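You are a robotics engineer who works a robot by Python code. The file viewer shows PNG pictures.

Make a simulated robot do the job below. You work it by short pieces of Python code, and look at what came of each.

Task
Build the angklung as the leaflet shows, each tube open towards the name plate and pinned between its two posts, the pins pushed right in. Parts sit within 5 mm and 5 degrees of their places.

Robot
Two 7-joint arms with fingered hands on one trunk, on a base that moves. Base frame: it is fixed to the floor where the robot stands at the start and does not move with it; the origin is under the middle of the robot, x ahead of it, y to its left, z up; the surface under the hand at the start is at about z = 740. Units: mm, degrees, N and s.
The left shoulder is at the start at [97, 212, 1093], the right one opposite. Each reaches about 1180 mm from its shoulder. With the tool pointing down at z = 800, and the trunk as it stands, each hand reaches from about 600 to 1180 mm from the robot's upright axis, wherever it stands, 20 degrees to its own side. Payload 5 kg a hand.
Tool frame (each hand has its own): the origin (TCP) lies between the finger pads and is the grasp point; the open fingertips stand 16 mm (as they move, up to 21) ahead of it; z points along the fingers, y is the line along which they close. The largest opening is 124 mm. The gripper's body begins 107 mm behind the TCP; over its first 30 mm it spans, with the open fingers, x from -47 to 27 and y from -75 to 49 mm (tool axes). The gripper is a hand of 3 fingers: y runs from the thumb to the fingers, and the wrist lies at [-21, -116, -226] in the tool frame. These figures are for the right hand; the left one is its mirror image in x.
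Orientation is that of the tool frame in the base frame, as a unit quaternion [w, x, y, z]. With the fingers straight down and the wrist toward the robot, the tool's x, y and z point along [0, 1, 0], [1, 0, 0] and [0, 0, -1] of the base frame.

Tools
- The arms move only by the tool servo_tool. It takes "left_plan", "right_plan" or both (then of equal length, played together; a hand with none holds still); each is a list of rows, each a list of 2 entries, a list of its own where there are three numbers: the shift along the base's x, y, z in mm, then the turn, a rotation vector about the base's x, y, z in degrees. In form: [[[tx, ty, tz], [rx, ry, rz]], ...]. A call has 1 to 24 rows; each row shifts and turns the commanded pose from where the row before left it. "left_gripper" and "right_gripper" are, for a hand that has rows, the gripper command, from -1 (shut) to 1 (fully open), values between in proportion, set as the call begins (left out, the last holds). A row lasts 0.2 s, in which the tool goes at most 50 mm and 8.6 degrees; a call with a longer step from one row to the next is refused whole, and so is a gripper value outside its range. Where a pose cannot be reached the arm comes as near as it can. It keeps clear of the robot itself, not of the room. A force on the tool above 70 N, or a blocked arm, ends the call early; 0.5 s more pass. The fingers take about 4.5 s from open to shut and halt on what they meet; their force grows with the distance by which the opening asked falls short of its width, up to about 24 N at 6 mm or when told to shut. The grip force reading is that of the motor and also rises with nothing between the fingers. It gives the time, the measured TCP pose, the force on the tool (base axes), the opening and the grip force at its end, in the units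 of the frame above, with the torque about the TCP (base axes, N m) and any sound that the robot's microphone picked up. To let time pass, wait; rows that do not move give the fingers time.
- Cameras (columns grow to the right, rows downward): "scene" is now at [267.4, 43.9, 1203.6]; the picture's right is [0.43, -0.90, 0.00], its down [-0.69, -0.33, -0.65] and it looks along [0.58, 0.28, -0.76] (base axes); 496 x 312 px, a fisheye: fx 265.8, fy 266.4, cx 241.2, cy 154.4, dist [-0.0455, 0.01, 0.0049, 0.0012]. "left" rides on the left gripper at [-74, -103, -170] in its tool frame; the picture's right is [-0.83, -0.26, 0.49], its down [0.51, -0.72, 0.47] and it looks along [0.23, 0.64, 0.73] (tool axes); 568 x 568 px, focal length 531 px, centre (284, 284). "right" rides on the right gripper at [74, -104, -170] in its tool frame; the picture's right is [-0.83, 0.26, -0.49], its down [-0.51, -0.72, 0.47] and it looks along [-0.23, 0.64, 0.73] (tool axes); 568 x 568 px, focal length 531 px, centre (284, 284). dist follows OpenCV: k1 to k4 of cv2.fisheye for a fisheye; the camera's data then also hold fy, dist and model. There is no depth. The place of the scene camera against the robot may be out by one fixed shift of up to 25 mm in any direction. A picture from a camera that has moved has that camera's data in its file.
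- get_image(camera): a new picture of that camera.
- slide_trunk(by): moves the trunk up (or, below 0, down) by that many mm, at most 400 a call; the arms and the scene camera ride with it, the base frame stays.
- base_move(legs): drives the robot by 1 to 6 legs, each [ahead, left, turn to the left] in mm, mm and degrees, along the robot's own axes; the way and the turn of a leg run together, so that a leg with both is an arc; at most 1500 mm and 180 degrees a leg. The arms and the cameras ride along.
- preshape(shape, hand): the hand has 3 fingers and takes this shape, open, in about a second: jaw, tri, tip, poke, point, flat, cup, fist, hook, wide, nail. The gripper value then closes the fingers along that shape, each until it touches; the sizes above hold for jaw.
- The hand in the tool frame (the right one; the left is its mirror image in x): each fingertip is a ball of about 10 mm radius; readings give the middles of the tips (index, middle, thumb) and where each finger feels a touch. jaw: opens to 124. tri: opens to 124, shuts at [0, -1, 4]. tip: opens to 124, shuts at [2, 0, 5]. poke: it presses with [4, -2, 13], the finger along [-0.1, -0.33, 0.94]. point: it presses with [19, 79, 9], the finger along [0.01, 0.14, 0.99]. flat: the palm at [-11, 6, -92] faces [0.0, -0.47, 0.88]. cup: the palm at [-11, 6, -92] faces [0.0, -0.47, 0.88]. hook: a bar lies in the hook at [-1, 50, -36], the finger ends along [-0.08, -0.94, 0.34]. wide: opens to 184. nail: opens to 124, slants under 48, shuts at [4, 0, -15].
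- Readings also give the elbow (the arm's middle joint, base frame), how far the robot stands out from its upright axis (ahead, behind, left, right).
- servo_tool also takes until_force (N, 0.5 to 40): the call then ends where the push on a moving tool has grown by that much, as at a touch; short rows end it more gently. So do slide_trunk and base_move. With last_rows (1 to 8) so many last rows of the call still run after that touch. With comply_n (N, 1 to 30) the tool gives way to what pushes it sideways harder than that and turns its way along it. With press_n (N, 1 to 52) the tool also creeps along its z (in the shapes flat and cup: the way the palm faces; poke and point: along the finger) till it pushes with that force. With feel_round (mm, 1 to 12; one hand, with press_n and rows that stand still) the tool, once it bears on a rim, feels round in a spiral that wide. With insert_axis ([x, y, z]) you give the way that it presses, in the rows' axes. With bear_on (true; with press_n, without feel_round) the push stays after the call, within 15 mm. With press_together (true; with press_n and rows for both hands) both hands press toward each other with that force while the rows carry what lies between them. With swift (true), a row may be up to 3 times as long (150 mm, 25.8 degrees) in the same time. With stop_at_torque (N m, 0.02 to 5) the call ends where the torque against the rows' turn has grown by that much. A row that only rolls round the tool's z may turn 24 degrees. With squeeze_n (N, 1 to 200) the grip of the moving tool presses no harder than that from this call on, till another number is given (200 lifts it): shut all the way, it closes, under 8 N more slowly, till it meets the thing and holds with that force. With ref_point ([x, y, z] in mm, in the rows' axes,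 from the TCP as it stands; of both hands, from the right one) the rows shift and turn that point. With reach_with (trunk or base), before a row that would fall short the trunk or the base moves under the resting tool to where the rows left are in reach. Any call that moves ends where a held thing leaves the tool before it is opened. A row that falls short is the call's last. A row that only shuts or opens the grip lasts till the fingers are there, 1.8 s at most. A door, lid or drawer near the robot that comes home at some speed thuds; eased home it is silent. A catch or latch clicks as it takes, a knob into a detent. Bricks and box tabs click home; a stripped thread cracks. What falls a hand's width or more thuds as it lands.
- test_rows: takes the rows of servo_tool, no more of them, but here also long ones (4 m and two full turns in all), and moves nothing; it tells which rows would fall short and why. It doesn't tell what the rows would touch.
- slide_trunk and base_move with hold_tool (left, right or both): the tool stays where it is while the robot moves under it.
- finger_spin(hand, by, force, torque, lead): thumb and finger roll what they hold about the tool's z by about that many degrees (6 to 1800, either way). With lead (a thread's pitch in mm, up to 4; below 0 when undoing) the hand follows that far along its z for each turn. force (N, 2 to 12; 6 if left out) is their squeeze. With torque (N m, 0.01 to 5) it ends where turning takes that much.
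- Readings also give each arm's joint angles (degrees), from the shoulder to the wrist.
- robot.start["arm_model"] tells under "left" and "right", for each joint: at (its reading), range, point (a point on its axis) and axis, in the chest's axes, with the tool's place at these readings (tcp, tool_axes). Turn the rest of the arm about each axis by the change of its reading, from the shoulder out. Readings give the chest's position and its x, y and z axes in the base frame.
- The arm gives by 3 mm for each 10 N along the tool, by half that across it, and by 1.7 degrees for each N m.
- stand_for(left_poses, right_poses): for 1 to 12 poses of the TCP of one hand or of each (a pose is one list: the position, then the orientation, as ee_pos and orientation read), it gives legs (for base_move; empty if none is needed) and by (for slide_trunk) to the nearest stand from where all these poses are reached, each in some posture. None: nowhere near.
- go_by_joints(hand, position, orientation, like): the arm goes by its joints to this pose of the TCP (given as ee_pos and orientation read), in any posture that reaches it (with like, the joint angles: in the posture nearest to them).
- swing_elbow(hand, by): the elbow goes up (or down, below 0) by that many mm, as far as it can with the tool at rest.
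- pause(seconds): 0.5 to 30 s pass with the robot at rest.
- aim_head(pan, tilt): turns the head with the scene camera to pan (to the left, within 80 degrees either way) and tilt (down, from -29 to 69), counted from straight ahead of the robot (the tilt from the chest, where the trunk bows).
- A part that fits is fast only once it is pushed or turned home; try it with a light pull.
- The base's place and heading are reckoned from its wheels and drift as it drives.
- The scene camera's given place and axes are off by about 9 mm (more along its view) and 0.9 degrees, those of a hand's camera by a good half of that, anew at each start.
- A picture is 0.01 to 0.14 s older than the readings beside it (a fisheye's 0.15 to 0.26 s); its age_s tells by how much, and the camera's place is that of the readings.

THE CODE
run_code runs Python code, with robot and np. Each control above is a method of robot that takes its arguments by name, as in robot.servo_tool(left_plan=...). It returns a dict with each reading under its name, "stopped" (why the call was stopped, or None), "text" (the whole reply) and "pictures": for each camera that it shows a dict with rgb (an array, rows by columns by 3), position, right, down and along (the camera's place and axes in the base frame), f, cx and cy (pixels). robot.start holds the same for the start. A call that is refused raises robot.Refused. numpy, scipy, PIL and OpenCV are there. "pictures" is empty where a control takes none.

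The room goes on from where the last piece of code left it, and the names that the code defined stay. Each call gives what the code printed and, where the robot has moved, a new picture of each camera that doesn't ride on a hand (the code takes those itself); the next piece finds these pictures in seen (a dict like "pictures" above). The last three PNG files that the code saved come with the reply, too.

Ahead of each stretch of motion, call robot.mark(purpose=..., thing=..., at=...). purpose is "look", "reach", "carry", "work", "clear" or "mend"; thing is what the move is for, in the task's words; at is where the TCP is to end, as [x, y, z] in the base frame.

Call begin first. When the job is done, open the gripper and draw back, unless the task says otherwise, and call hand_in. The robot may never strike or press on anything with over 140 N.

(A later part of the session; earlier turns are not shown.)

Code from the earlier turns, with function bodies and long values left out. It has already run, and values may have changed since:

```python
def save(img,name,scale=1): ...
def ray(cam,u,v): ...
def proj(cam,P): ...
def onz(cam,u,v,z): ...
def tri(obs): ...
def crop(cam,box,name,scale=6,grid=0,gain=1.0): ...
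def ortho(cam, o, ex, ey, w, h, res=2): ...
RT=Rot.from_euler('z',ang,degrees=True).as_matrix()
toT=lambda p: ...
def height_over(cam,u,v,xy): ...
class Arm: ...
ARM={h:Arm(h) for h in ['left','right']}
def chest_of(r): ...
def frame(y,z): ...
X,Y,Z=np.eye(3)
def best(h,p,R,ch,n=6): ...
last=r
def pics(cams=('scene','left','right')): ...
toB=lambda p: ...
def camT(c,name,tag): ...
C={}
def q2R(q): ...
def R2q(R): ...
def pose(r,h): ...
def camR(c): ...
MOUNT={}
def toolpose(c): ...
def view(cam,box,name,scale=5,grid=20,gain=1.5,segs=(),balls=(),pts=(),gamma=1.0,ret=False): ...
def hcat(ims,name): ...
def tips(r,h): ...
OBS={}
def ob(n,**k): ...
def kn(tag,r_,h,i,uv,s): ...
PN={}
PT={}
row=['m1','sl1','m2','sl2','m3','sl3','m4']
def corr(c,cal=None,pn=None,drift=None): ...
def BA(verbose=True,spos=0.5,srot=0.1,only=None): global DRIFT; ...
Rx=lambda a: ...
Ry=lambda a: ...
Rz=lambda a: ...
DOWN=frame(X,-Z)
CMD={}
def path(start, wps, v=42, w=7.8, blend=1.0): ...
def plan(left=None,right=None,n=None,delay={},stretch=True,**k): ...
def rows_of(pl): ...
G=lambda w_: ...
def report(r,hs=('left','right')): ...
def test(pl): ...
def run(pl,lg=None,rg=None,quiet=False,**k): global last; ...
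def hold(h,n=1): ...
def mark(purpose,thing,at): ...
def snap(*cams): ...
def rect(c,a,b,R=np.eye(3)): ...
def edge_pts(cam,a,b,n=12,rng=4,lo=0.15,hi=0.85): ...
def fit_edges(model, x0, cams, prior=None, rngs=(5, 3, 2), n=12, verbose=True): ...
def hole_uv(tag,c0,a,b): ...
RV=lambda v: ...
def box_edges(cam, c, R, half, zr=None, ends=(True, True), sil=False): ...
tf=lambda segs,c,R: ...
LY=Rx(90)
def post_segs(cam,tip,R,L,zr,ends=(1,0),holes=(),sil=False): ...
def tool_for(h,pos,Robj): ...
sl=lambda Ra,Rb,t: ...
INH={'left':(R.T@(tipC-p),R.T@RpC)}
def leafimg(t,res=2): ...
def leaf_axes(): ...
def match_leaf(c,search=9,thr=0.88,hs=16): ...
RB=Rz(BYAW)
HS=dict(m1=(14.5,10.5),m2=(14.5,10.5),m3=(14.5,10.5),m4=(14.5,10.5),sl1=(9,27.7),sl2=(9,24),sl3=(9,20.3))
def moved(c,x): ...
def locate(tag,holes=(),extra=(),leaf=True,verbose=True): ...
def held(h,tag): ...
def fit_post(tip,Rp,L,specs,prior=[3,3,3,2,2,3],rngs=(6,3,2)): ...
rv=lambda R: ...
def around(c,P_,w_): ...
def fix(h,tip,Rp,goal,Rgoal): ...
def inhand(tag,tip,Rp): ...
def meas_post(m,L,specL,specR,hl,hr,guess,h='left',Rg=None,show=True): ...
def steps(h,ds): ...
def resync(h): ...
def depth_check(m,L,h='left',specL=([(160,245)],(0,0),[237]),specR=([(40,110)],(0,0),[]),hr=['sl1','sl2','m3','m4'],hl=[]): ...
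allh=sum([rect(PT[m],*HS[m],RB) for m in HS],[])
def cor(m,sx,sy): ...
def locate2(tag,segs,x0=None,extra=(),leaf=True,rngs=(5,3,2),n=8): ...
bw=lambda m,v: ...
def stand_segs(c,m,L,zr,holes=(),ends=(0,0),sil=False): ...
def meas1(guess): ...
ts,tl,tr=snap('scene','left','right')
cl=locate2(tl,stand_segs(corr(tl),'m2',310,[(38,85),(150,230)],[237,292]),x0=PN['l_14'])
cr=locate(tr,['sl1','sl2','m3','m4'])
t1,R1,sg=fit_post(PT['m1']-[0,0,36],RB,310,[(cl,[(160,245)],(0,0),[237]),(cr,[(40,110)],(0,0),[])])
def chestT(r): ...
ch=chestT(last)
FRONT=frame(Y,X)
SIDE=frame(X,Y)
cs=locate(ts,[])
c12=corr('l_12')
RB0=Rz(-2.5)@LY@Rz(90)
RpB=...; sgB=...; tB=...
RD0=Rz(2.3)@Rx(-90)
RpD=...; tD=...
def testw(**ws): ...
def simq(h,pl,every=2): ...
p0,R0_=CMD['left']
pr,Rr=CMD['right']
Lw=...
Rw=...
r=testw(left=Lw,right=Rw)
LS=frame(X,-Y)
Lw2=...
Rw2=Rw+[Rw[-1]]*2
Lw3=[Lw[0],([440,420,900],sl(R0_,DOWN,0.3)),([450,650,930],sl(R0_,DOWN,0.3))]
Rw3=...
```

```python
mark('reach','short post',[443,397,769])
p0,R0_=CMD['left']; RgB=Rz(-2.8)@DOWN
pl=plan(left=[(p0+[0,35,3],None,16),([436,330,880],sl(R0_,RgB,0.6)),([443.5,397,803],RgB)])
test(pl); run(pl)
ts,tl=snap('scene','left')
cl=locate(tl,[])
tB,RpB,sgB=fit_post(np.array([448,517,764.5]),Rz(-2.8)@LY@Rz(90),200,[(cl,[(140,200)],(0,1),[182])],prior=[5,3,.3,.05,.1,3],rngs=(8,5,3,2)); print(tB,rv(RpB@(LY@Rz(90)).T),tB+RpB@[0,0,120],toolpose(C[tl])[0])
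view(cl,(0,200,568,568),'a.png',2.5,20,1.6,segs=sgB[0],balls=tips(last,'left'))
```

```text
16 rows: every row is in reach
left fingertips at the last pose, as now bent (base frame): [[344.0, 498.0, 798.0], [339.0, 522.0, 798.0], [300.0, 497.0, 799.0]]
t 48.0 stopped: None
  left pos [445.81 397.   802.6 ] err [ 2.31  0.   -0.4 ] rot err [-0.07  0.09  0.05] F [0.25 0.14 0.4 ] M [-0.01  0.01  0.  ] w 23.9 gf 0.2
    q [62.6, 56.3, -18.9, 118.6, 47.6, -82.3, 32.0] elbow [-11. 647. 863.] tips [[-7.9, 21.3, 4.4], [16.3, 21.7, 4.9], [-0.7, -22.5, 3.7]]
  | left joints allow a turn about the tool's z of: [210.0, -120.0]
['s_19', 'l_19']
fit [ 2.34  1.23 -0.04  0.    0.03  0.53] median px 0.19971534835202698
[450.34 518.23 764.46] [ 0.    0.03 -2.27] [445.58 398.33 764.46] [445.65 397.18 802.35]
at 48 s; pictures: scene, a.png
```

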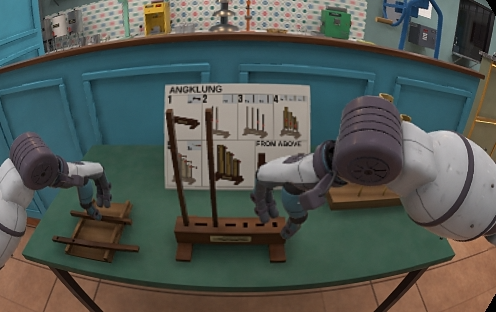

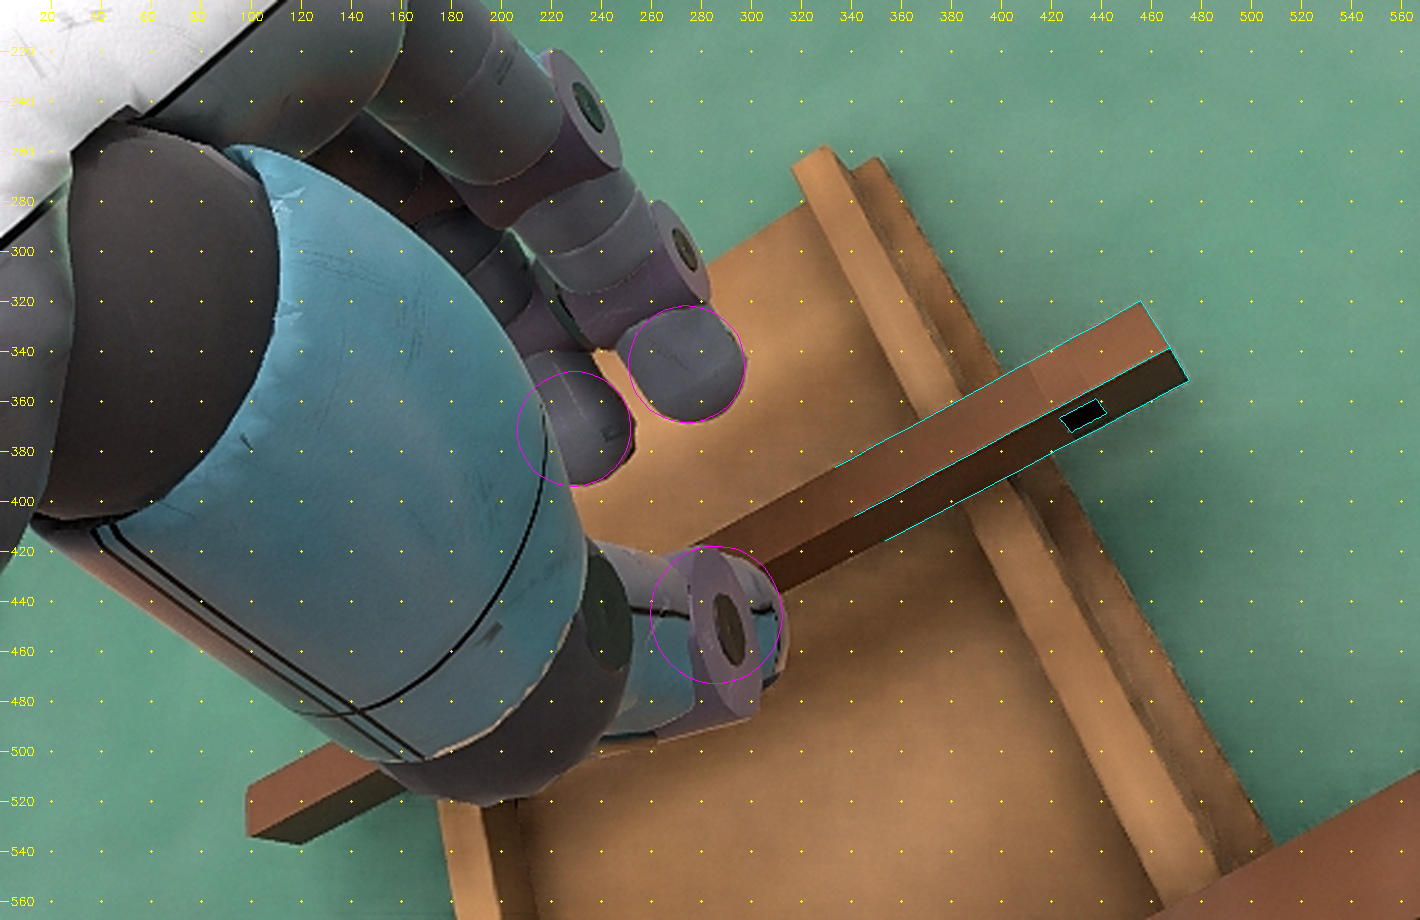

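```python
run(plan(left=[([444.7,397,769.5],Rz(-2.3)@DOWN)],v=14))
run(hold('left',1),lg=-1,squeeze_n=15)
tl,=snap('left'); cl=locate(tl,[])
def fit_post_multi(center,d,R0,L,specs,prior,angs=(-4,-2,0,2,4)):
    bst=None
    for a in angs:
        R=Rz(a)@R0; t=np.array(center,float)-R@[0,0,d]
        sg=[post_segs(c,t,R,L,zr,ends=e,holes=hs) for c,zr,e,hs in specs]
        x=fit_edges(lambda x,i:tf(sg[i],t+x[:3],RV(x[3:6])@R),np.zeros(6),[s[0] for s in specs],prior=prior,rngs=(8,5,3,2),verbose=False)
        t,R=t+x[:3],RV(x[3:6])@R
        sc=np.mean([np.sqrt(e[2]) for s,sp in zip(sg,specs) for a_,b_ in tf(s,t,R) for e in edge_pts(sp[0],a_,b_,rng=0.5)])
        if bst is None or sc>bst[0]: bst=(sc,t,R,[tf(s,t,R) for s in sg])
    return bst[1:]
p,R=toolpose(C[tl])
tB,RpB,sg=fit_post_multi([p[0]-0.7,p[1],764.5],121,Rz(-2.3)@LY@Rz(90),200,[(cl,[(0,25),(140,200)],(1,1),[182])],[5,3,.3,.05,1,3])
INH['left']=inhand(tl,tB,RpB); print(INH['left'])
view(cl,(0,200,568,568),'a.png',2.5,0,1.6,segs=sg[0])
```

```text
t 49.4 stopped: None
  left pos [446.65 397.81 768.7 ] err [ 1.95  0.81 -0.8 ] rot err [-0.32  0.05  0.2 ] F [-0.26  0.18 -0.3 ] M [-0.02  0.01 -0.02] w 23.9 gf 0.1
    q [59.5, 55.8, -19.3, 117.7, 45.1, -79.3, 32.3] elbow [-25. 645. 851.] tips [[-7.9, 21.3, 4.4], [16.3, 21.7, 4.9], [-0.7, -22.5, 3.7]]
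  | left joints allow a turn about the tool's z of: [210.0, -120.0]
t 51.0 stopped: None
  left pos [446.65 397.81 768.9 ] err [ 1.95  0.81 -0.6 ] rot err [-0.07  0.09  0.04] F [ 0.7  -0.09 -0.3 ] M [ 0.04  0.02 -0.02] w 5.9 gf 15.3
    q [59.5, 55.9, -19.3, 117.8, 45.1, -79.3, 32.3] elbow [-25. 647. 852.] tips [[-8.8, 11.9, 5.1], [14.6, 11.8, 4.9], [-0.1, -13.0, 2.6]]
  | left_mean force: [-0.18, 0.06, 0.21]
  | left_touch: [[-8.6, 5.2, 4.0], [14.8, 5.1, 3.7], [-0.5, -4.8, 3.7]]
  | right_mean force: [-0.05, 0.01, -0.04]
  | left joints allow a turn about the tool's z of: [210.0, -120.0]
['l_20']
(array([119.92,  -1.76,   5.55]), array([[ 0.01, -0.02, -1.  ],
       [ 0.06, -1.  ,  0.02],
       [-1.  , -0.06, -0.01]]))
at 51 s; pictures: scene, a.png
```

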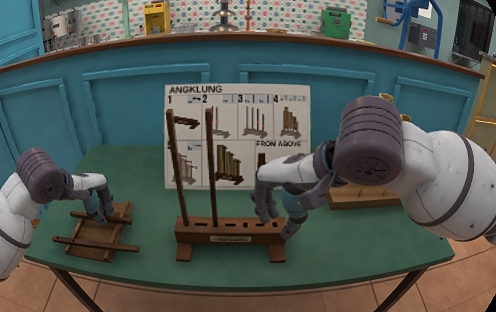

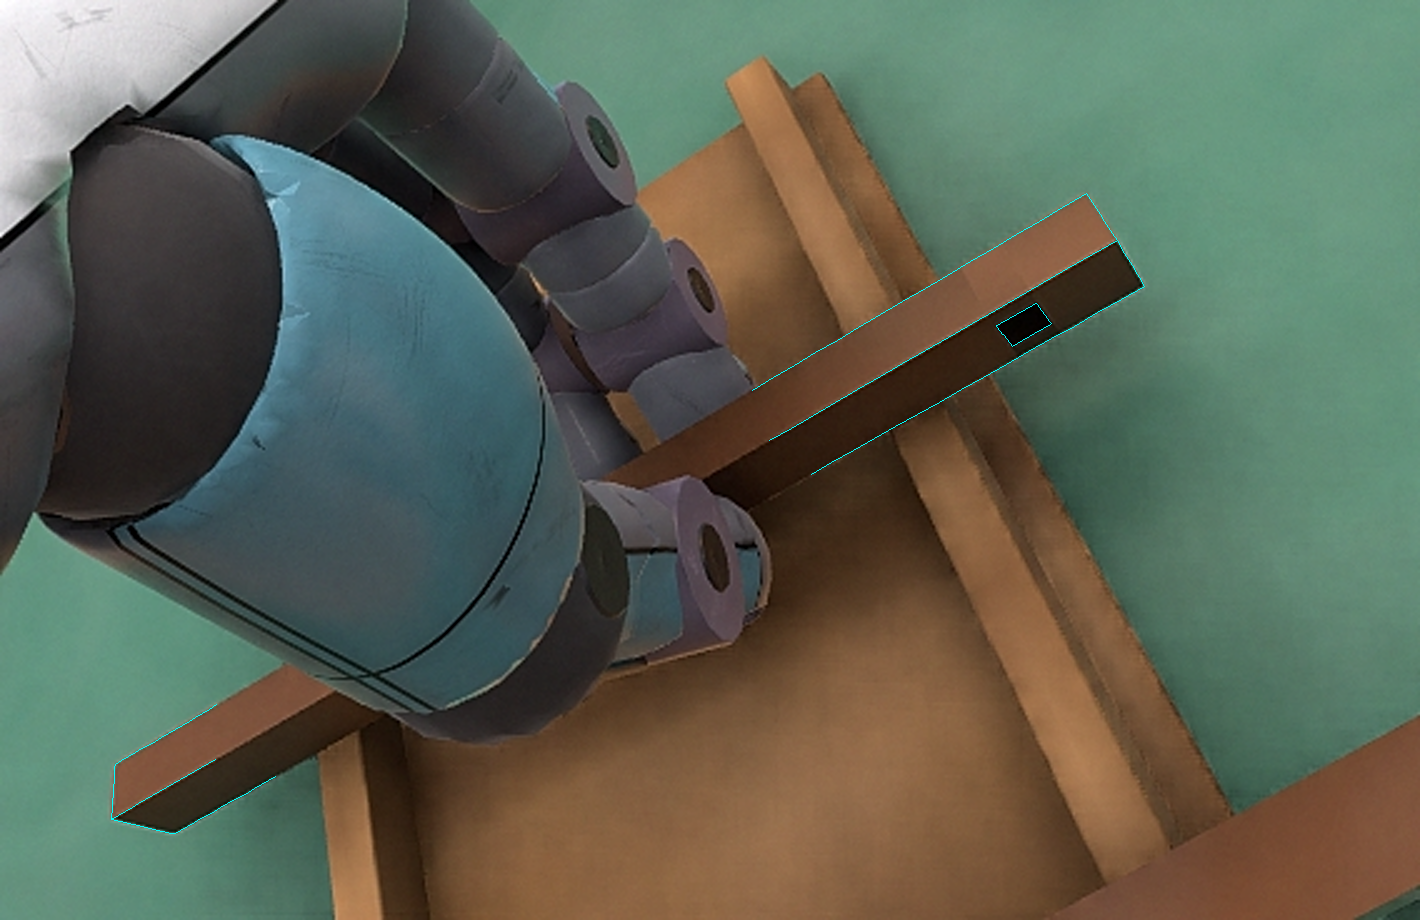

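```python
def hand_spheres(h,w_=25):
    a=w_/2
    S_=[(x_,a+10,5,10) for x_ in(8,-16)]+[(x_,a+24,-8,13) for x_ in(8,-16)]+[(x_,a*0.7+38,-33,14) for x_ in(8,-17)]+[(x_,42,-60,14) for x_ in(8,-18)]+[(x_,38,-88,15) for x_ in(8,-20)]
    S_+=[(0,-a-10,3,11),(0,-a-25,-18,15),(3,-a*0.5-50,-55,18),(5,-45,-95,24),(-10,10,-115,33),(-10,-35,-138,38),(-20,-75,-175,42),(-21,-116,-226,58),(77,-112,-180,28)]
    S_=np.array(S_,float)
    if h=='left': S_[:,0]*=-1
    return S_
def body(h,pl,w_=25):
    q=np.array(last[h+'_joint angles']); ch=chestT(last); out=[]; S_=hand_spheres(h,w_)
    for p,R in zip(*pl[h]):
        q,ep,er,pts=ARM[h].ik(p,R,ch,q,it=30)
        A=np.c_[p+S_[:,:3]@R.T,S_[:,3]]
        F=np.array([np.r_[pts[5]+(pts[3]-pts[5])*t,r_] for t,r_ in [(0.2,50),(0.4,68),(0.6,72),(0.8,60),(1,60)]])
        out.append(np.vstack([A,F]))
    return out
def segd(P,a,b):
    a=np.array(a,float);b=np.array(b,float);t=np.clip((P-a)@(b-a)/((b-a)@(b-a)),0,1); return np.linalg.norm(P-a-t[:,None]*(b-a),axis=1)
OBST={'p1':(PT['m1'],PT['m1']+[0,0,268],8),'p2':(PT['m2'],PT['m2']+[0,0,268],8),'base':(PT['m1']+[0,5,-25],PT['m4']+[0,-5,-25],33),
 'tS':([612,-244,770],[612,-244,925],17),'tB':([611,-329,770],[611,-329,1032],23),'tM':([611,-413,770],[611,-413,978],20)}
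for k,yy in enumerate(range(-150,265,25)): OBST['leaf%d'%k]=([612,yy,740],[757,yy,1000],10)
def clear(pl,w_=25,skip=()):
    N=len(next(iter(pl.values()))[0]); full={h:(pl[h] if h in pl else hold(h,N-1)[h]) for h in CMD}
    B={h:body(h,full,w_) for h in full}
    for h in pl:
        res=[]
        for n,(a,b,r_) in OBST.items():
            if n in skip: continue
            d=np.array([segd(S_[:,:3],a,b)-S_[:,3]-r_ for S_ in B[h]]); i,j=np.unravel_index(d.argmin(),d.shape); res.append((round(d.min()),n,int(i),int(j)))
        print(h,sorted(res)[:4])
    d=np.array([(np.linalg.norm(a[:,None,:3]-b[None,:,:3],axis=2)-a[:,None,3]-b[None,:,3]) for a,b in zip(B['left'],B['right'])]); print('arms',d.min().round(),np.unravel_index(d.argmin(),d.shape))
p0,R0_=CMD['left']; RgD=Rz(1.8)@DOWN
pl=plan(left=[(p0+[0,0,30],None,14),([470,630,900],sl(DOWN,LS,0.35))],right=[([318,120,875],Rz(25)@DOWN),([335,280,850],Rz(12)@DOWN),([359,402.5,803],RgD,30)],delay={'right':2},stretch=False)
test(pl); clear(pl)
```

```text
16 rows: every row is in reach
left fingertips at the last pose, as now bent (base frame): [[300.0, 726.0, 901.0], [294.0, 746.0, 888.0], [273.0, 728.0, 898.0]]
right fingertips at the last pose, as now bent (base frame): [[260.0, 499.0, 799.0], [267.0, 477.0, 798.0], [213.0, 476.0, 799.0]]
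left [(148, 'p1', 0, 18), (169, 'leaf16', 0, 4), (177, 'base', 0, 2), (188, 'leaf15', 0, 4)]
right [(28, 'p2', 6, 5), (30, 'p1', 8, 5), (65, 'base', 0, 1), (233, 'leaf5', 0, 3)]
arms 169.0 (np.int64(16), np.int64(20), np.int64(18))
at 51 s; pictures: scene
```

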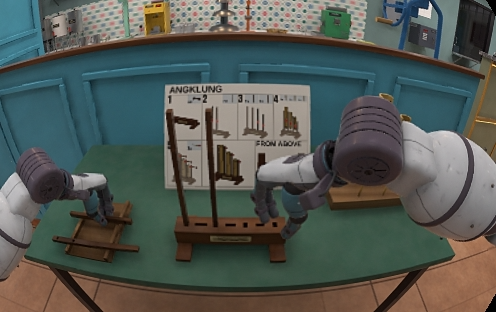

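```python
pl=plan(left=[(p0+[0,0,30],None,14),([470,565,890],sl(DOWN,LS,0.35))],right=[([315,120,875],Rz(25)@DOWN),([335,280,850],Rz(12)@DOWN),([358,402.5,803],RgD,30)],delay={'right':1},stretch=False)
clear(pl)
mark('reach','medium post',[359,402.5,767])
run(pl,rg=G(27))
ts,tr=snap('scene','right')
cr=locate(tr,[])
tD,RpD,sgD=fit_post(np.array([362.7,277.5,762.5]),Rz(1.8)@Rx(-90),255,[(cr,[(0,20),(145,240)],(1,0),[182,237])],prior=[5,3,.3,.05,.1,3],rngs=(10,6,3,2)); print(tD,rv(RpD@Rx(90)),tD+RpD@[0,0,125],toolpose(C[tr])[0])
view(cr,(0,200,568,568),'a.png',2.5,20,1.6,segs=sgD[0],balls=tips(last,'right'))
```

```text
left [(148, 'p1', 0, 18), (169, 'leaf16', 0, 4), (177, 'base', 0, 2), (188, 'leaf15', 0, 4)]
right [(30, 'p2', 5, 5), (31, 'p1', 7, 5), (65, 'base', 0, 1), (233, 'leaf5', 0, 3)]
arms 128.0 (np.int64(15), np.int64(20), np.int64(18))
t 54.5 stopped: None
  left pos [470.72 566.92 892.1 ] err [0.72 1.92 2.1 ] rot err [-0.21  0.1   0.02] F [ 0.47 -0.55 -1.2 ] M [-0.    0.02 -0.02] w 5.7 gf 15.1
    q [57.3, 60.8, 4.0, 92.5, 86.1, -75.9, 14.3] elbow [-51. 675. 894.] tips [[-8.3, 12.7, 5.2], [15.8, 11.6, 5.1], [-0.1, -13.0, 2.6]]
  right pos [356.1  402.06 803.2 ] err [-1.9  -0.44  0.2 ] rot err [ 0.02  0.16 -0.21] F [-0.24  0.27 -0.5 ] M [ 0.02 -0.06  0.01] w 27.3 gf 0.0
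    q [115.6, -8.4, -89.1, 92.7, 43.5, -97.7, 95.4] elbow [ 289.  -62. 1014.] tips [[7.6, 22.8, 5.4], [-15.2, 23.1, 3.8], [-0.1, -23.4, 2.4]]
  | left_touch: [[-8.0, 4.9, 3.8], [14.4, 4.7, 4.0], [0.0, -4.8, 3.9]]
  | left joints allow a turn about the tool's z of: [100.0, -180.0]
  | right joints allow a turn about the tool's z of: [60.0, -180.0]
['s_21', 'r_21']
fit [ 3.03  0.22 -2.72  0.26 -0.07  0.77] median px 0.24064588731121306
[365.73 277.72 759.78] [ 0.26 -0.07  2.57] [360.11 402.59 760.34] [357.74 401.36 801.83]
at 54 s; pictures: scene, a.png
```

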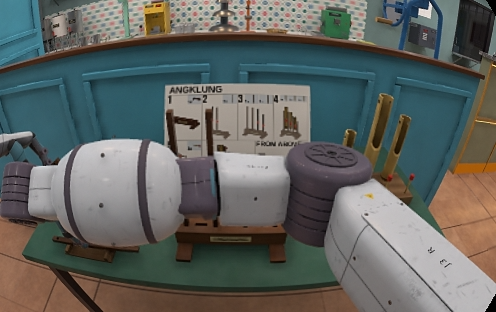

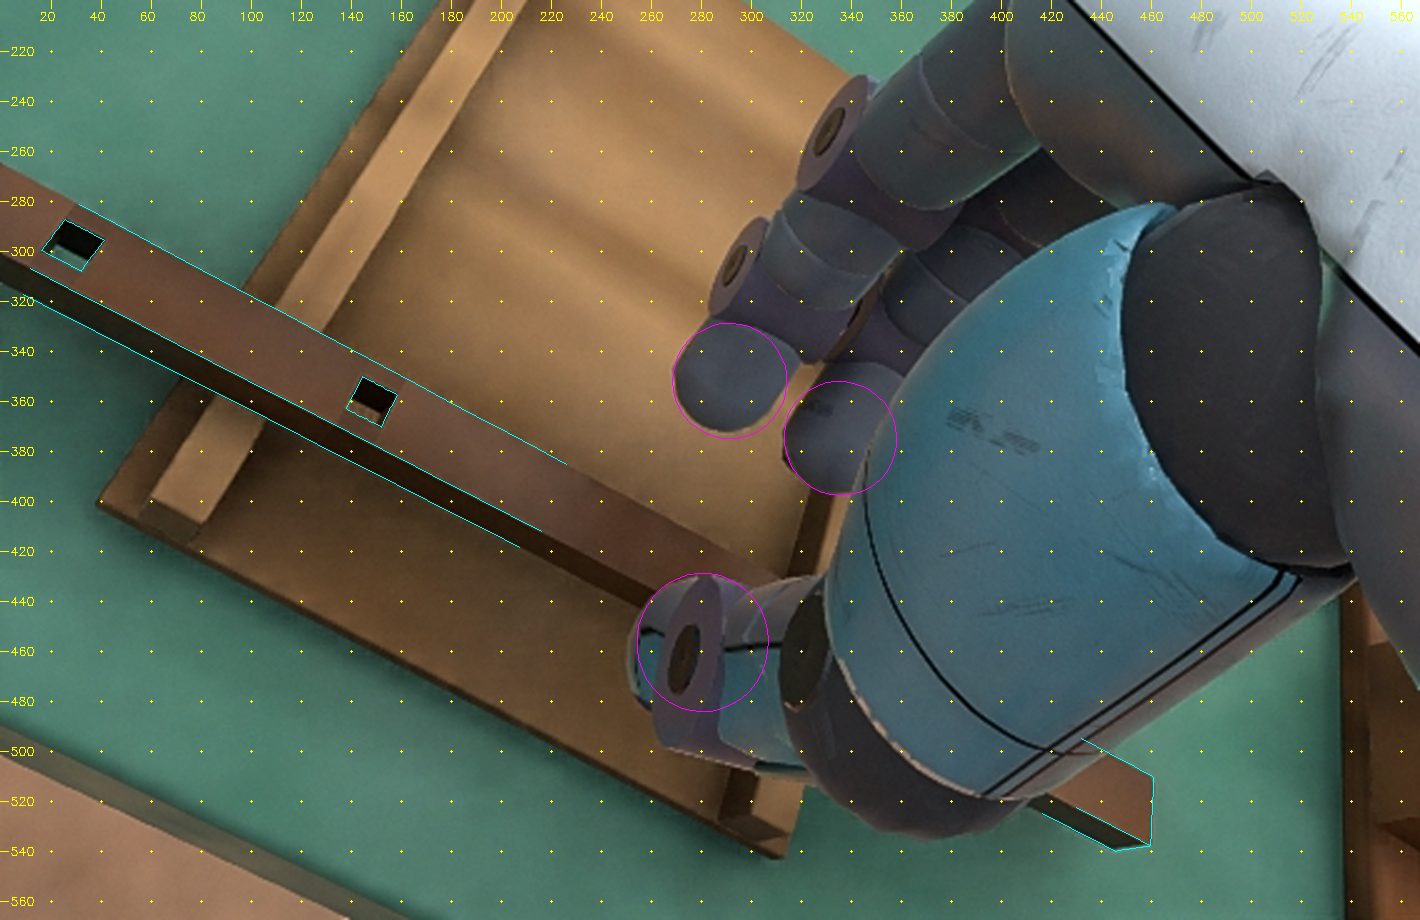

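```python
p0,_=CMD['right']
run(plan(right=[(p0+[2.7,0,-36.5],Rz(2.4)@DOWN)],v=14))
run(hold('right',1),rg=-1,squeeze_n=15)
tr,=snap('right'); cr=locate(tr,[])
p,R=toolpose(C[tr])
tD,RpD,sg=fit_post_multi([p[0]-0.7,p[1],p[2]-4.5],124,Rz(2.4)@Rx(-90),255,[(cr,[(0,25),(145,230)],(1,0),[182])],[5,3,.3,.05,1,3])
INH['right']=inhand(tr,tD,RpD); print(INH['right'])
view(cr,(0,200,568,568),'a.png',2.5,0,1.6,segs=sg[0])
def camat(h,p,R):
    t,Rm=MOUNT[h]; c=dict(C[h[0]+'1']); c['tag']='none'; c['position']=np.array(p,float)+R@t; c['right'],c['down'],c['along']=(R@Rm).T; return corr(c)
for p,R in [([380,330,930],sl(DOWN,LS,0.7)),([350,200,920],sl(DOWN,LS,0.7)),([345,160,920],sl(DOWN,LS,0.7)),([345,130,920],sl(DOWN,LS,0.6)),([345,130,920],sl(DOWN,LS,0.45)),([345,160,900],sl(DOWN,LS,0.5))]:
    c=camat('left',p,R); print(p,c['position'].round(0),proj(c,PT['m3']).round(0),np.linalg.norm(c['position']-PT['m3']).round(0),(p+R@INH['left'][0]).round(0))
```

```text
t 55.9 stopped: None
  right pos [361.58 401.99 765.6 ] err [ 0.88 -0.51 -0.9 ] rot err [-0.07  0.09 -0.49] F [ 0.04  0.51 -0.2 ] M [-0.03  0.01 -0.02] w 27.3 gf 0.1
    q [113.9, -8.2, -91.5, 91.6, 41.5, -95.1, 95.6] elbow [287. -67. 995.] tips [[7.6, 22.8, 5.4], [-15.2, 23.1, 3.8], [-0.1, -23.4, 2.4]]
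  | left_touch: [[-7.8, 5.6, 3.6], [15.0, 4.8, 4.0], [-0.1, -4.7, 4.0]]
  | right joints allow a turn about the tool's z of: [60.0, -180.0]
t 57.6 stopped: None
  right pos [361.46 401.92 765.9 ] err [ 0.76 -0.58 -0.6 ] rot err [-0.07  0.09 -0.49] F [ 0.67 -0.19 -0.5 ] M [ 0.02 -0.01  0.01] w 8.3 gf 15.0
    q [113.9, -8.2, -91.5, 91.6, 41.6, -95.1, 95.6] elbow [287. -67. 995.] tips [[9.3, 12.0, 4.9], [-16.9, 13.3, 4.8], [0.1, -15.8, 4.2]]
  | left_mean force: [0.01, -0.02, -0.13]
  | left_touch: [[-7.5, 5.3, 4.9], [15.1, 5.2, 4.0], [-0.1, -4.4, 3.9]]
  | right_mean force: [0.22, -0.18, 0.61]
  | right_touch: [[9.7, 6.1, 4.8], [-15.7, 5.5, 4.6], [0.5, -8.6, 4.1]]
  | right joints allow a turn about the tool's z of: [60.0, -180.0]
['r_22']
(array([-124.38,    4.08,    6.88]), array([[ 0.04,  0.  ,  1.  ],
       [ 1.  , -0.01, -0.04],
       [ 0.01,  1.  , -0.01]]))
[380, 330, 930] [ 273.  450. 1078.] [450. 460.] 525.0 [378. 379. 821.]
[350, 200, 920] [ 243.  320. 1068.] [336. 416.] 435.0 [348. 249. 811.]
[345, 160, 920] [ 238.  280. 1068.] [294. 408.] 412.0 [343. 209. 811.]
[345, 130, 920] [ 238.  226. 1085.] [293. 395.] 395.0 [343. 196. 820.]
[345, 130, 920] [ 238.  185. 1102.] [340. 374.] 390.0 [343. 218. 838.]
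[345, 160, 900] [ 238.  229. 1078.] [370. 362.] 391.0 [343. 241. 811.]
at 58 s; pictures: scene, a.png
```

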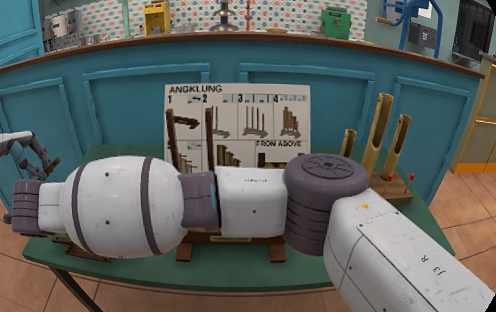

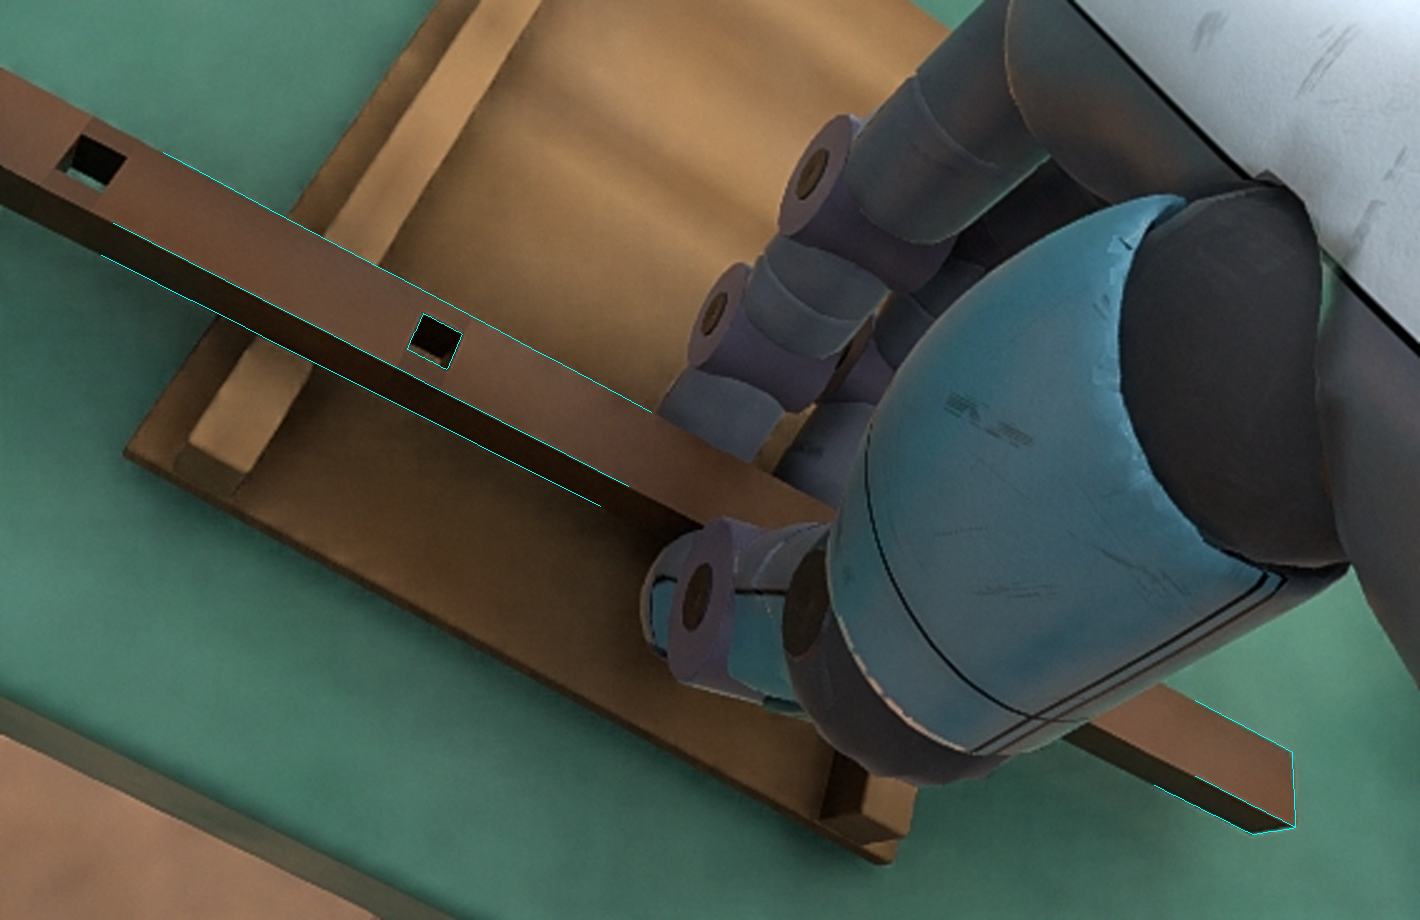

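```python
for p,R in [([370,290,920],sl(DOWN,LS,0.6)),([370,280,910],sl(DOWN,LS,0.65)),([385,280,910],sl(DOWN,LS,0.65))]:
    c=camat('left',p,R); print(p,c['position'].round(0),proj(c,PT['m3']).round(0),proj(c,PT['m3']+[0,0,60]).round(0),np.linalg.norm(c['position']-PT['m3']).round(0),(p+R@INH['left'][0]).round(0))
p0,R0_=CMD['right']
pg,Rg=tool_for('right',PT['m3']+[0,0,6],RB)
pl=plan(right=[(p0+[0,0,30],None,12),([335,330,880],sl(R0_,Rg,0.25)),([322,170,930],sl(R0_,Rg,0.6)),([335,45,945],sl(R0_,Rg,0.9)),(pg+[-20,-8,22],Rg,30),(pg,Rg,15)],left=[([385,290,915],sl(DOWN,LS,0.65))],delay={'left':7})
test(pl); clear(pl,10)
print(np.array([np.r_[p+R@INH['right'][0],p+R@(INH['right'][0]+INH['right'][1]@[0,0,255])] for p,R in zip(*pl['right'])]).round(0))
```

```text
[370, 290, 920] [ 263.  386. 1085.] [469. 418.] [516. 377.] 483.0 [368. 356. 820.]
[370, 280, 910] [ 263.  388. 1067.] [445. 425.] [494. 384.] 475.0 [368. 338. 805.]
[385, 280, 910] [ 278.  388. 1067.] [453. 441.] [505. 401.] 470.0 [383. 338. 805.]
20 rows: every row is in reach
left fingertips at the last pose, as now bent (base frame): [[308.0, 378.0, 920.0], [305.0, 390.0, 899.0], [282.0, 377.0, 914.0]]
right fingertips at the last pose, as now bent (base frame): [[413.0, 150.0, 933.0], [414.0, 149.0, 908.0], [386.0, 141.0, 925.0]]
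left [(99, 'p1', 20, 0), (137, 'base', 20, 1), (164, 'p2', 20, 0), (236, 'leaf16', 18, 3)]
right [(34, 'p1', 9, 9), (34, 'p2', 12, 4), (88, 'base', 20, 14), (184, 'leaf4', 20, 7)]
arms 130.0 (np.int64(2), np.int64(20), np.int64(18))
[[ 370.  278.  760.  350.  533.  761.]
 [ 370.  278.  762.  350.  533.  764.]
 [ 370.  278.  771.  350.  533.  772.]
 [ 370.  277.  783.  350.  532.  786.]
 [ 365.  267.  794.  346.  521.  812.]
 [ 357.  248.  806.  339.  498.  854.]
 [ 348.  227.  818.  332.  469.  898.]
 [ 341.  203.  824.  326.  432.  935.]
 [ 336.  175.  823.  324.  387.  964.]
 [ 332.  147.  823.  322.  339.  990.]
 [ 328.  121.  824.  319.  289. 1015.]
 [ 327.   97.  823.  320.  238. 1035.]
 [ 329.   76.  821.  324.  189. 1050.]
 [ 332.   56.  820.  328.  139. 1061.]
 [ 338.   40.  820.  336.   91. 1070.]
 [ 356.   31.  821.  354.   60. 1074.]
 [ 382.   29.  821.  381.   42. 1076.]
 [ 403.   29.  818.  403.   32. 1073.]
 [ 416.   31.  810.  416.   31. 1065.]
 [ 423.   34.  802.  423.   34. 1057.]
 [ 425.   35.  800.  425.   35. 1055.]]
at 58 s; pictures: scene
```

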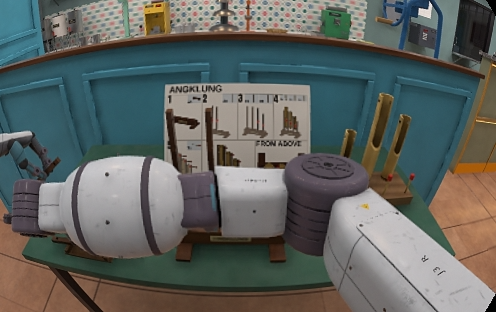

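```python
pl=plan(right=[(p0+[0,0,30],None,12),([335,330,880],sl(R0_,Rg,0.25)),([322,170,930],sl(R0_,Rg,0.6)),([335,45,945],sl(R0_,Rg,0.9)),(pg+[-20,-8,22],Rg,30),(pg,Rg,12)],left=[([377,285,915],sl(DOWN,LS,0.65))],delay={'left':7})
mark('carry','medium post',pg-[0,0,42])
run(pl)
ts,tl,tr=snap('scene','left','right')
cl=locate(tl,[]); cr=locate(tr,[])
tip,Rp=held('right',tr); print(tip-PT['m3'])
for c,n in [(cl,'a.png'),(cr,'b.png')]:
    view(c,(0,0,568,568),n,2.5,20,1.6,segs=tf(post_segs(c,tip,Rp,255,[(0,255)],holes=[182,237]),tip,Rp)+allh)
```

```text
t 62.1 stopped: None
  left pos [376.57 286.17 913.5 ] err [-0.43  1.17 -1.5 ] rot err [-0.    0.02 -0.33] F [-0.37 -0.21 -0.6 ] M [-0.01  0.   -0.01] w 5.8 gf 15.3
    q [42.8, 47.0, 8.6, 124.0, 83.7, -63.9, 46.8] elbow [-92. 611. 780.] tips [[-8.0, 11.7, 4.6], [15.8, 11.6, 5.1], [-0.1, -13.0, 2.6]]
  right pos [425.57  30.27 922.5 ] err [ 0.19  1.47 -2.  ] rot err [ 0.08  0.25 -0.07] F [ 0.29 -0.08 -0.4 ] M [ 0.01 -0.03  0.03] w 9.3 gf 14.4
    q [76.6, 55.1, -56.0, 121.1, 37.3, -7.8, 117.3] elbow [  39. -538.  881.] tips [[7.7, 12.7, 4.6], [-16.9, 13.3, 4.8], [0.3, -16.3, 3.2]]
  | left_touch: [[-8.2, 5.3, 4.0], [16.0, 5.2, 4.7], [0.1, -4.7, 3.7]]
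  | right_touch: [[7.1, 6.3, 5.0], [-15.7, 5.8, 3.5], [0.3, -8.4, 2.4]]
  | left joints allow a turn about the tool's z of: [210.0, -130.0]
  | right joints allow a turn about the tool's z of: [170.0, -360.0]
['s_23', 'l_23', 'r_23']
l_23 leaf 26 pn [-0.78 -0.02  1.17  0.28 -0.12  0.19] max px 1.8483904830746951
r_23 leaf 16 pn [ 0.57 -1.59  0.43 -0.3   0.29  0.31] max px 1.0362129347140012
[-0.8   0.02  4.73]
at 62 s; pictures: scene, a.png, b.png
```

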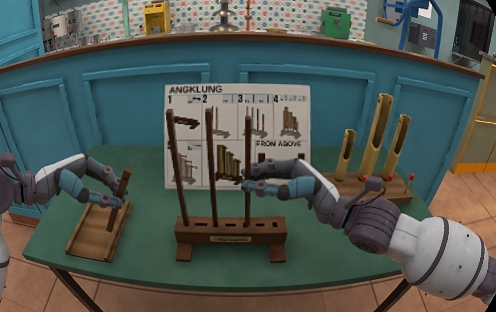

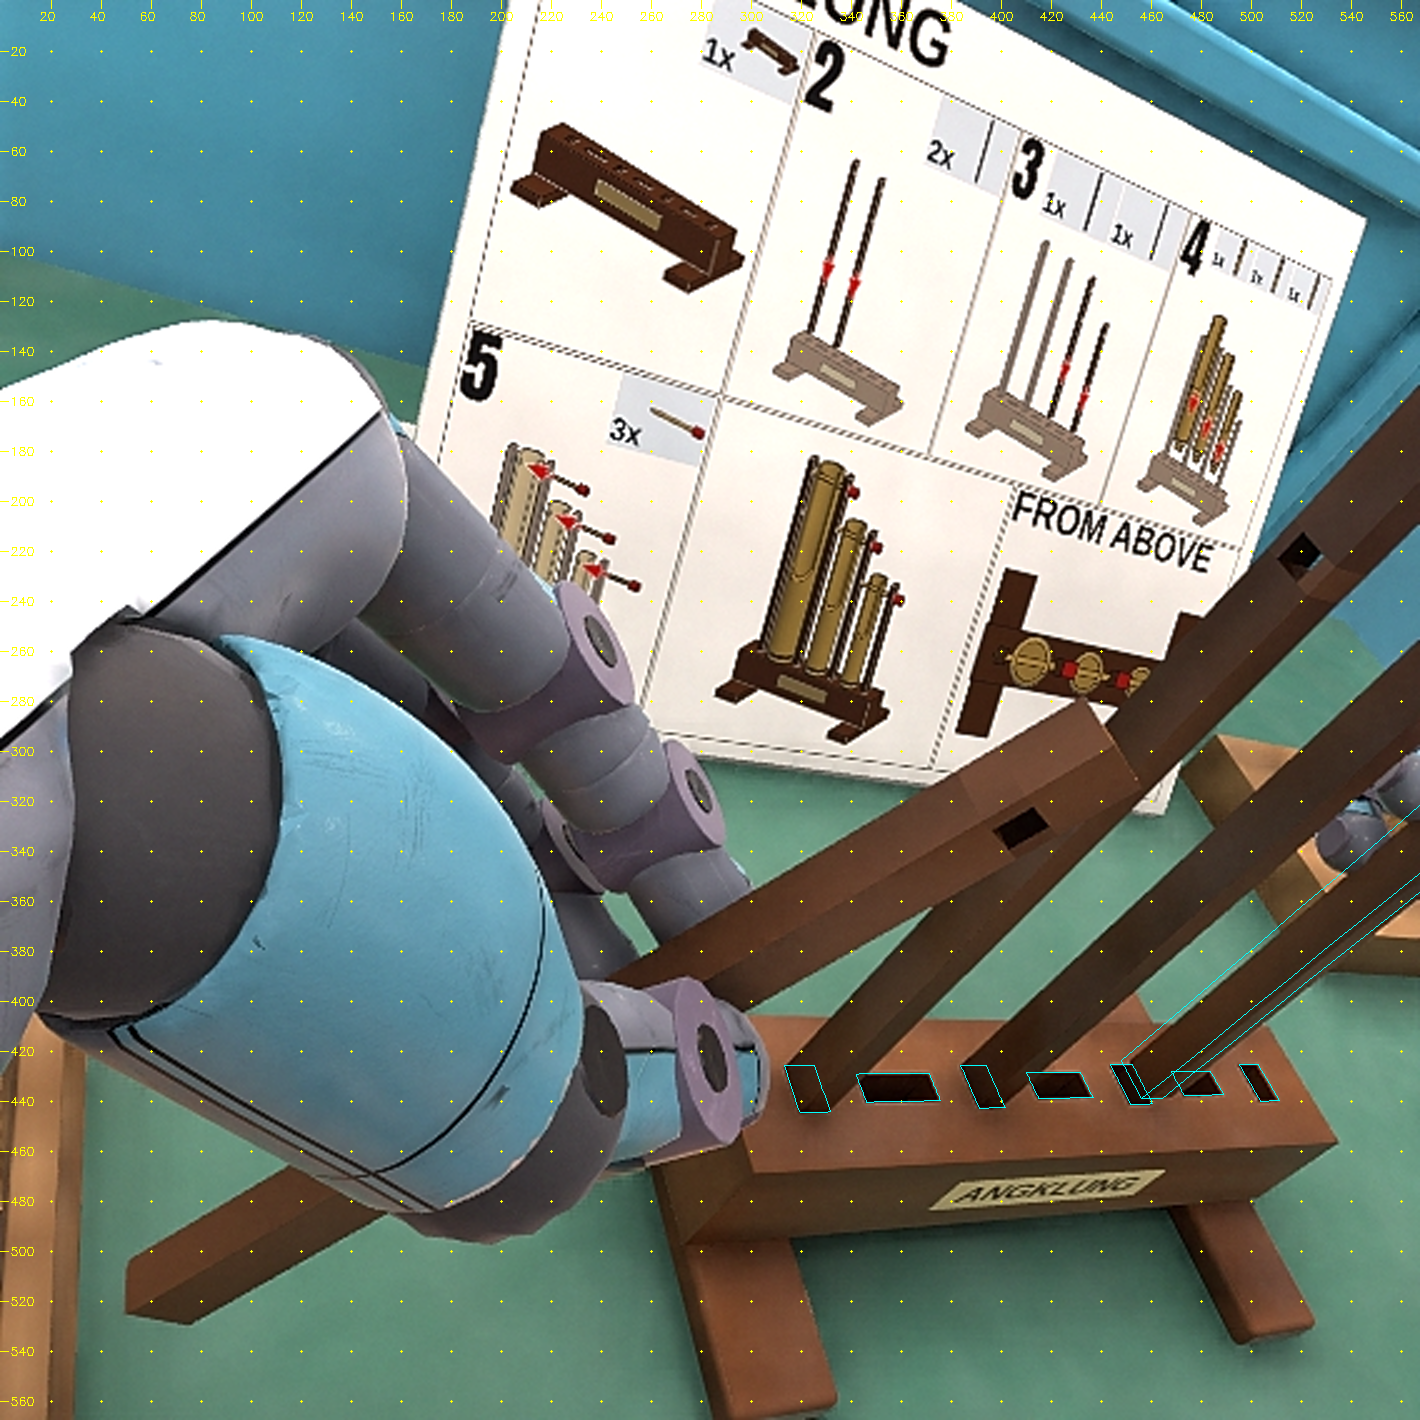

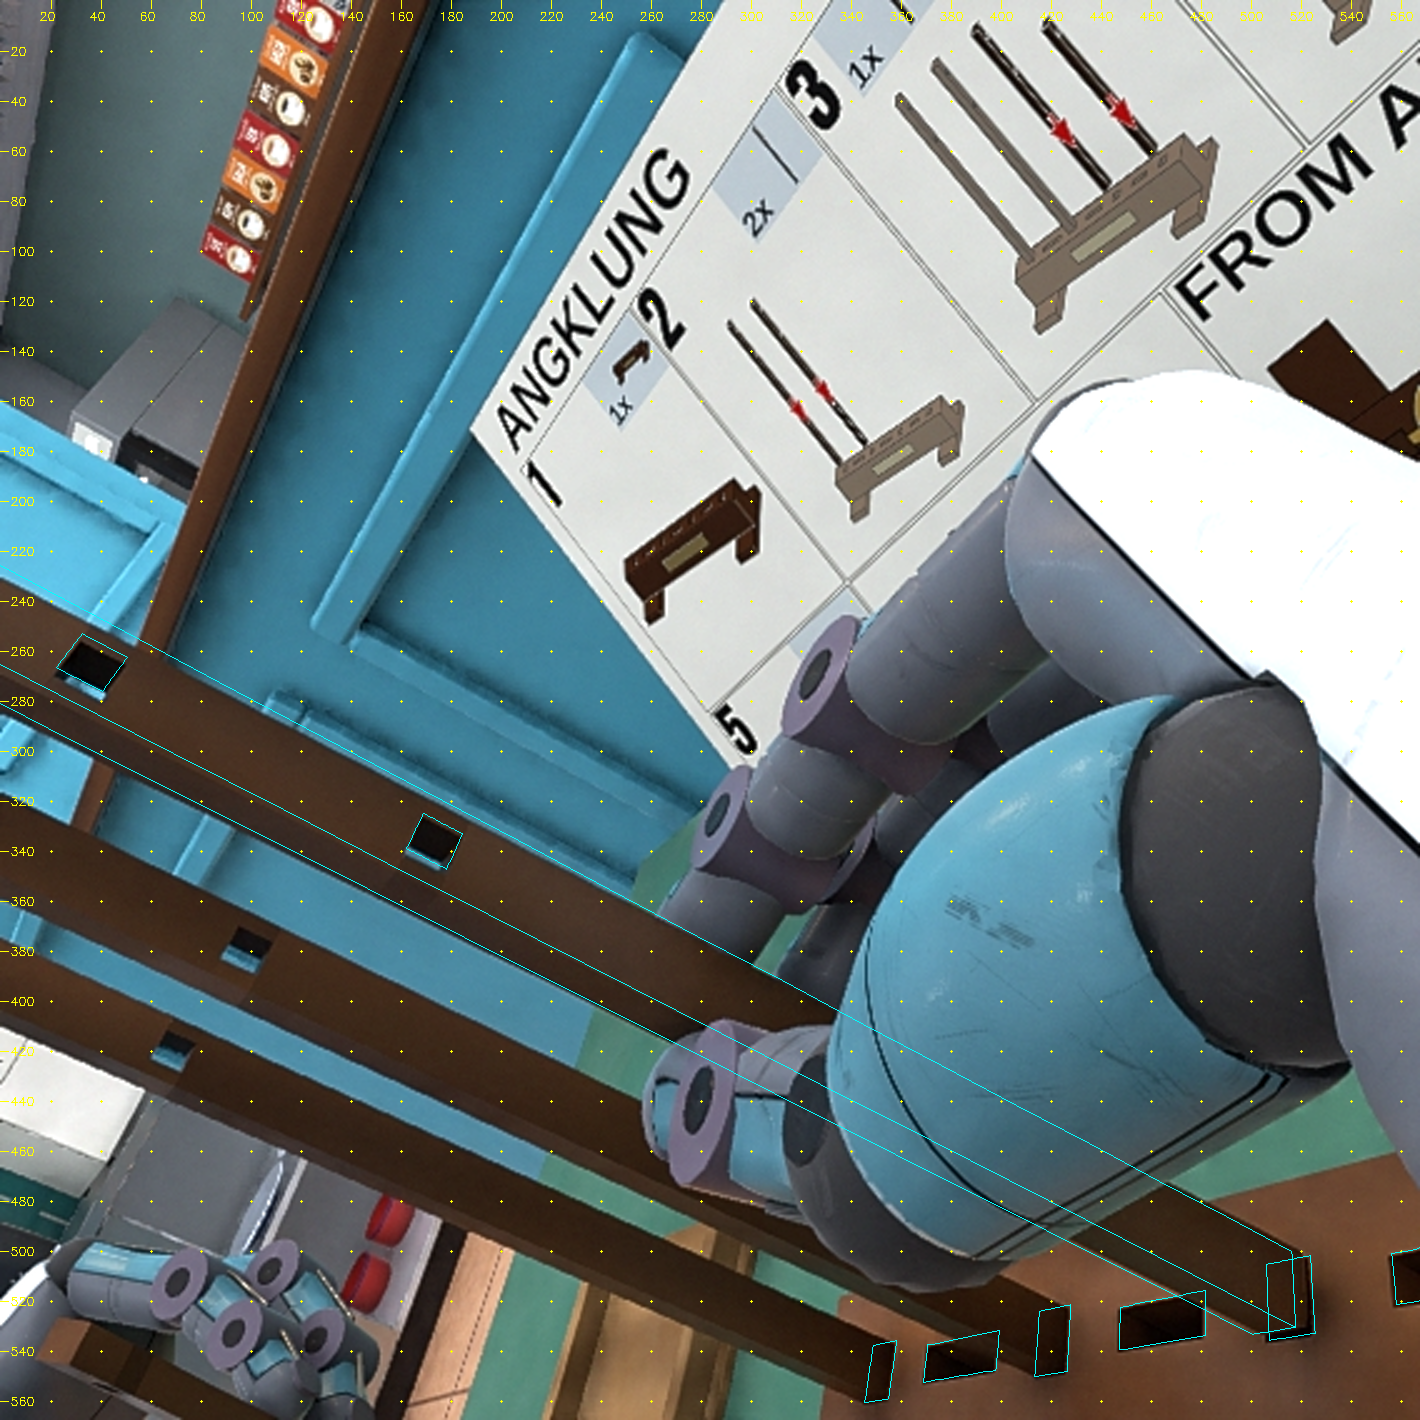

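```python
def hole_obs(tag,m,sides=(0,1,2,3)):
    c=corr(tag)
    y=fit_edges(lambda y,i:[rect(PT[m]+[y[0],y[1],0],*HS[m],RB)[k] for k in sides],[0,0],[c],prior=[3,3],n=6,rngs=(3,2),verbose=False)
    return tuple(proj(c,PT[m]+[y[0],y[1],0]))
for t,hs in [('l_23',['sl1','sl2','m4']),('r_23',['sl1','sl2'])]:
    for n,u in match_leaf(corr(t),thr=0.95).items(): OBS[n][t]=u
    for m in hs: OBS[m][t]=hole_obs(t,m)
for n,u in match_leaf(corr('l_14'),thr=0.95).items(): OBS[n]['l_14']=u
ob('leafTR',l_23=(546,87)); ob('leafTL',r_23=(187.5,171)); ob('blkBL',l_23=(486.5,293))
old={n:PT[n].copy() for n in row}
BA(True,spos=1.0,srot=0.2,only=['l_23','r_23','l_5','r_2','l_14'])
for n in row: print(n,PT[n],PT[n]-old[n])
BYAW=np.degrees(np.arctan2(-(PT['m1']-PT['m4'])[0],(PT['m1']-PT['m4'])[1])); RB=Rz(BYAW); print(BYAW)
allh=sum([rect(PT[m],*HS[m],RB) for m in HS],[])
def meas3(guess,tags=None):
    tl,tr=tags or snap('left','right')
    cl=locate(tl,['sl1','sl2','m4']); cr=locate(tr,['sl1','sl2'])
    tip,Rp,sg=fit_post(PT['m3']+guess,RB,255,[(cl,[(0,50),(50,100)],(1,0),[]),(cr,[(0,25),(145,240)],(1,0),[182,237])],rngs=(4,3,2))
    INH['right']=inhand(tr,tip,Rp)
    print('tip-m',tip-PT['m3'],'tilt',rv(Rp@RB.T),INH['right'][0])
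    hcat([view(c,around(c,PT['m3']+[0,0,5],w_),'',400//w_,0,2.2,segs=s+allh,ret=True) for c,s,w_ in zip([cl,cr],sg,[33,40])],'a.png')
    return tip,Rp
tip,Rp=meas3([-1.5,-1.5,5],('l_23','r_23'))
```

```text
l_14 rms 0.04 worst L7 0.1 [ 0.2   0.13  0.09  0.02 -0.04  0.06]
l_23 rms 0.11 worst blkBL 0.4 [ 0.07  0.4   0.92  0.1  -0.05  0.04]
l_5 rms 0.24 worst leafTR 1.4 [ 0.67  0.25 -1.29  0.04  0.03  0.03]
r_2 rms 0.09 worst Ch1 0.2 [-0.66  0.15  0.64  0.09  0.01 -0.05]
   kn [ 1.34 -0.24]
   kn [-0.21 -0.04]
r_23 rms 0.09 worst leafTL 0.3 [-0.03 -0.27 -0.68 -0.18  0.08  0.12]
{'scene': array([-5.23, -7.83,  2.7 , -0.51,  0.28, -0.65, -0.35, -0.12,  0.05,  0.06]), 'left': array([ 3.03, -0.58, -6.05, -0.05,  0.11, -0.17, -0.17,  0.01, -0.01,  0.  ]), 'right': array([-2.17, -4.64, -9.96, -0.16, -0.13, -0.35, -0.41, -0.06, -0.07, -0.  ])} [-0.42 -0.22  0.04] 39.69725948392602
m1 [423.27 166.94 794.84] [-0.88 -0.06  0.82]
sl1 [423.45 133.94 794.84] [-0.94 -0.05  0.82]
m2 [423.63 100.99 794.84] [-0.98 -0.04  0.83]
sl2 [423.82  68.01 794.85] [-1.02 -0.01  0.84]
m3 [423.98  35.03 794.85] [-1.08 -0.01  0.83]
sl3 [424.18   2.07 794.85] [-1.13 -0.    0.83]
m4 [424.35 -30.91 794.84] [-1.18  0.01  0.83]
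0.3144160077304054
l_23 leaf 26 pn [-0.03  0.23  0.97  0.1  -0.04  0.07] max px 3.383515575305637
r_23 leaf 16 pn [ 0.2  -0.46 -0.5  -0.18  0.11  0.15] max px 0.16330070099257912
fit [ 0.16 -2.41 -0.99 -1.52  0.41  1.53] median px 0.2566514435955898
tip-m [-1.34 -3.91  4.01] tilt [-1.52  0.41  1.53] [-124.16    1.71    1.64]
at 62 s; pictures: a.png
```

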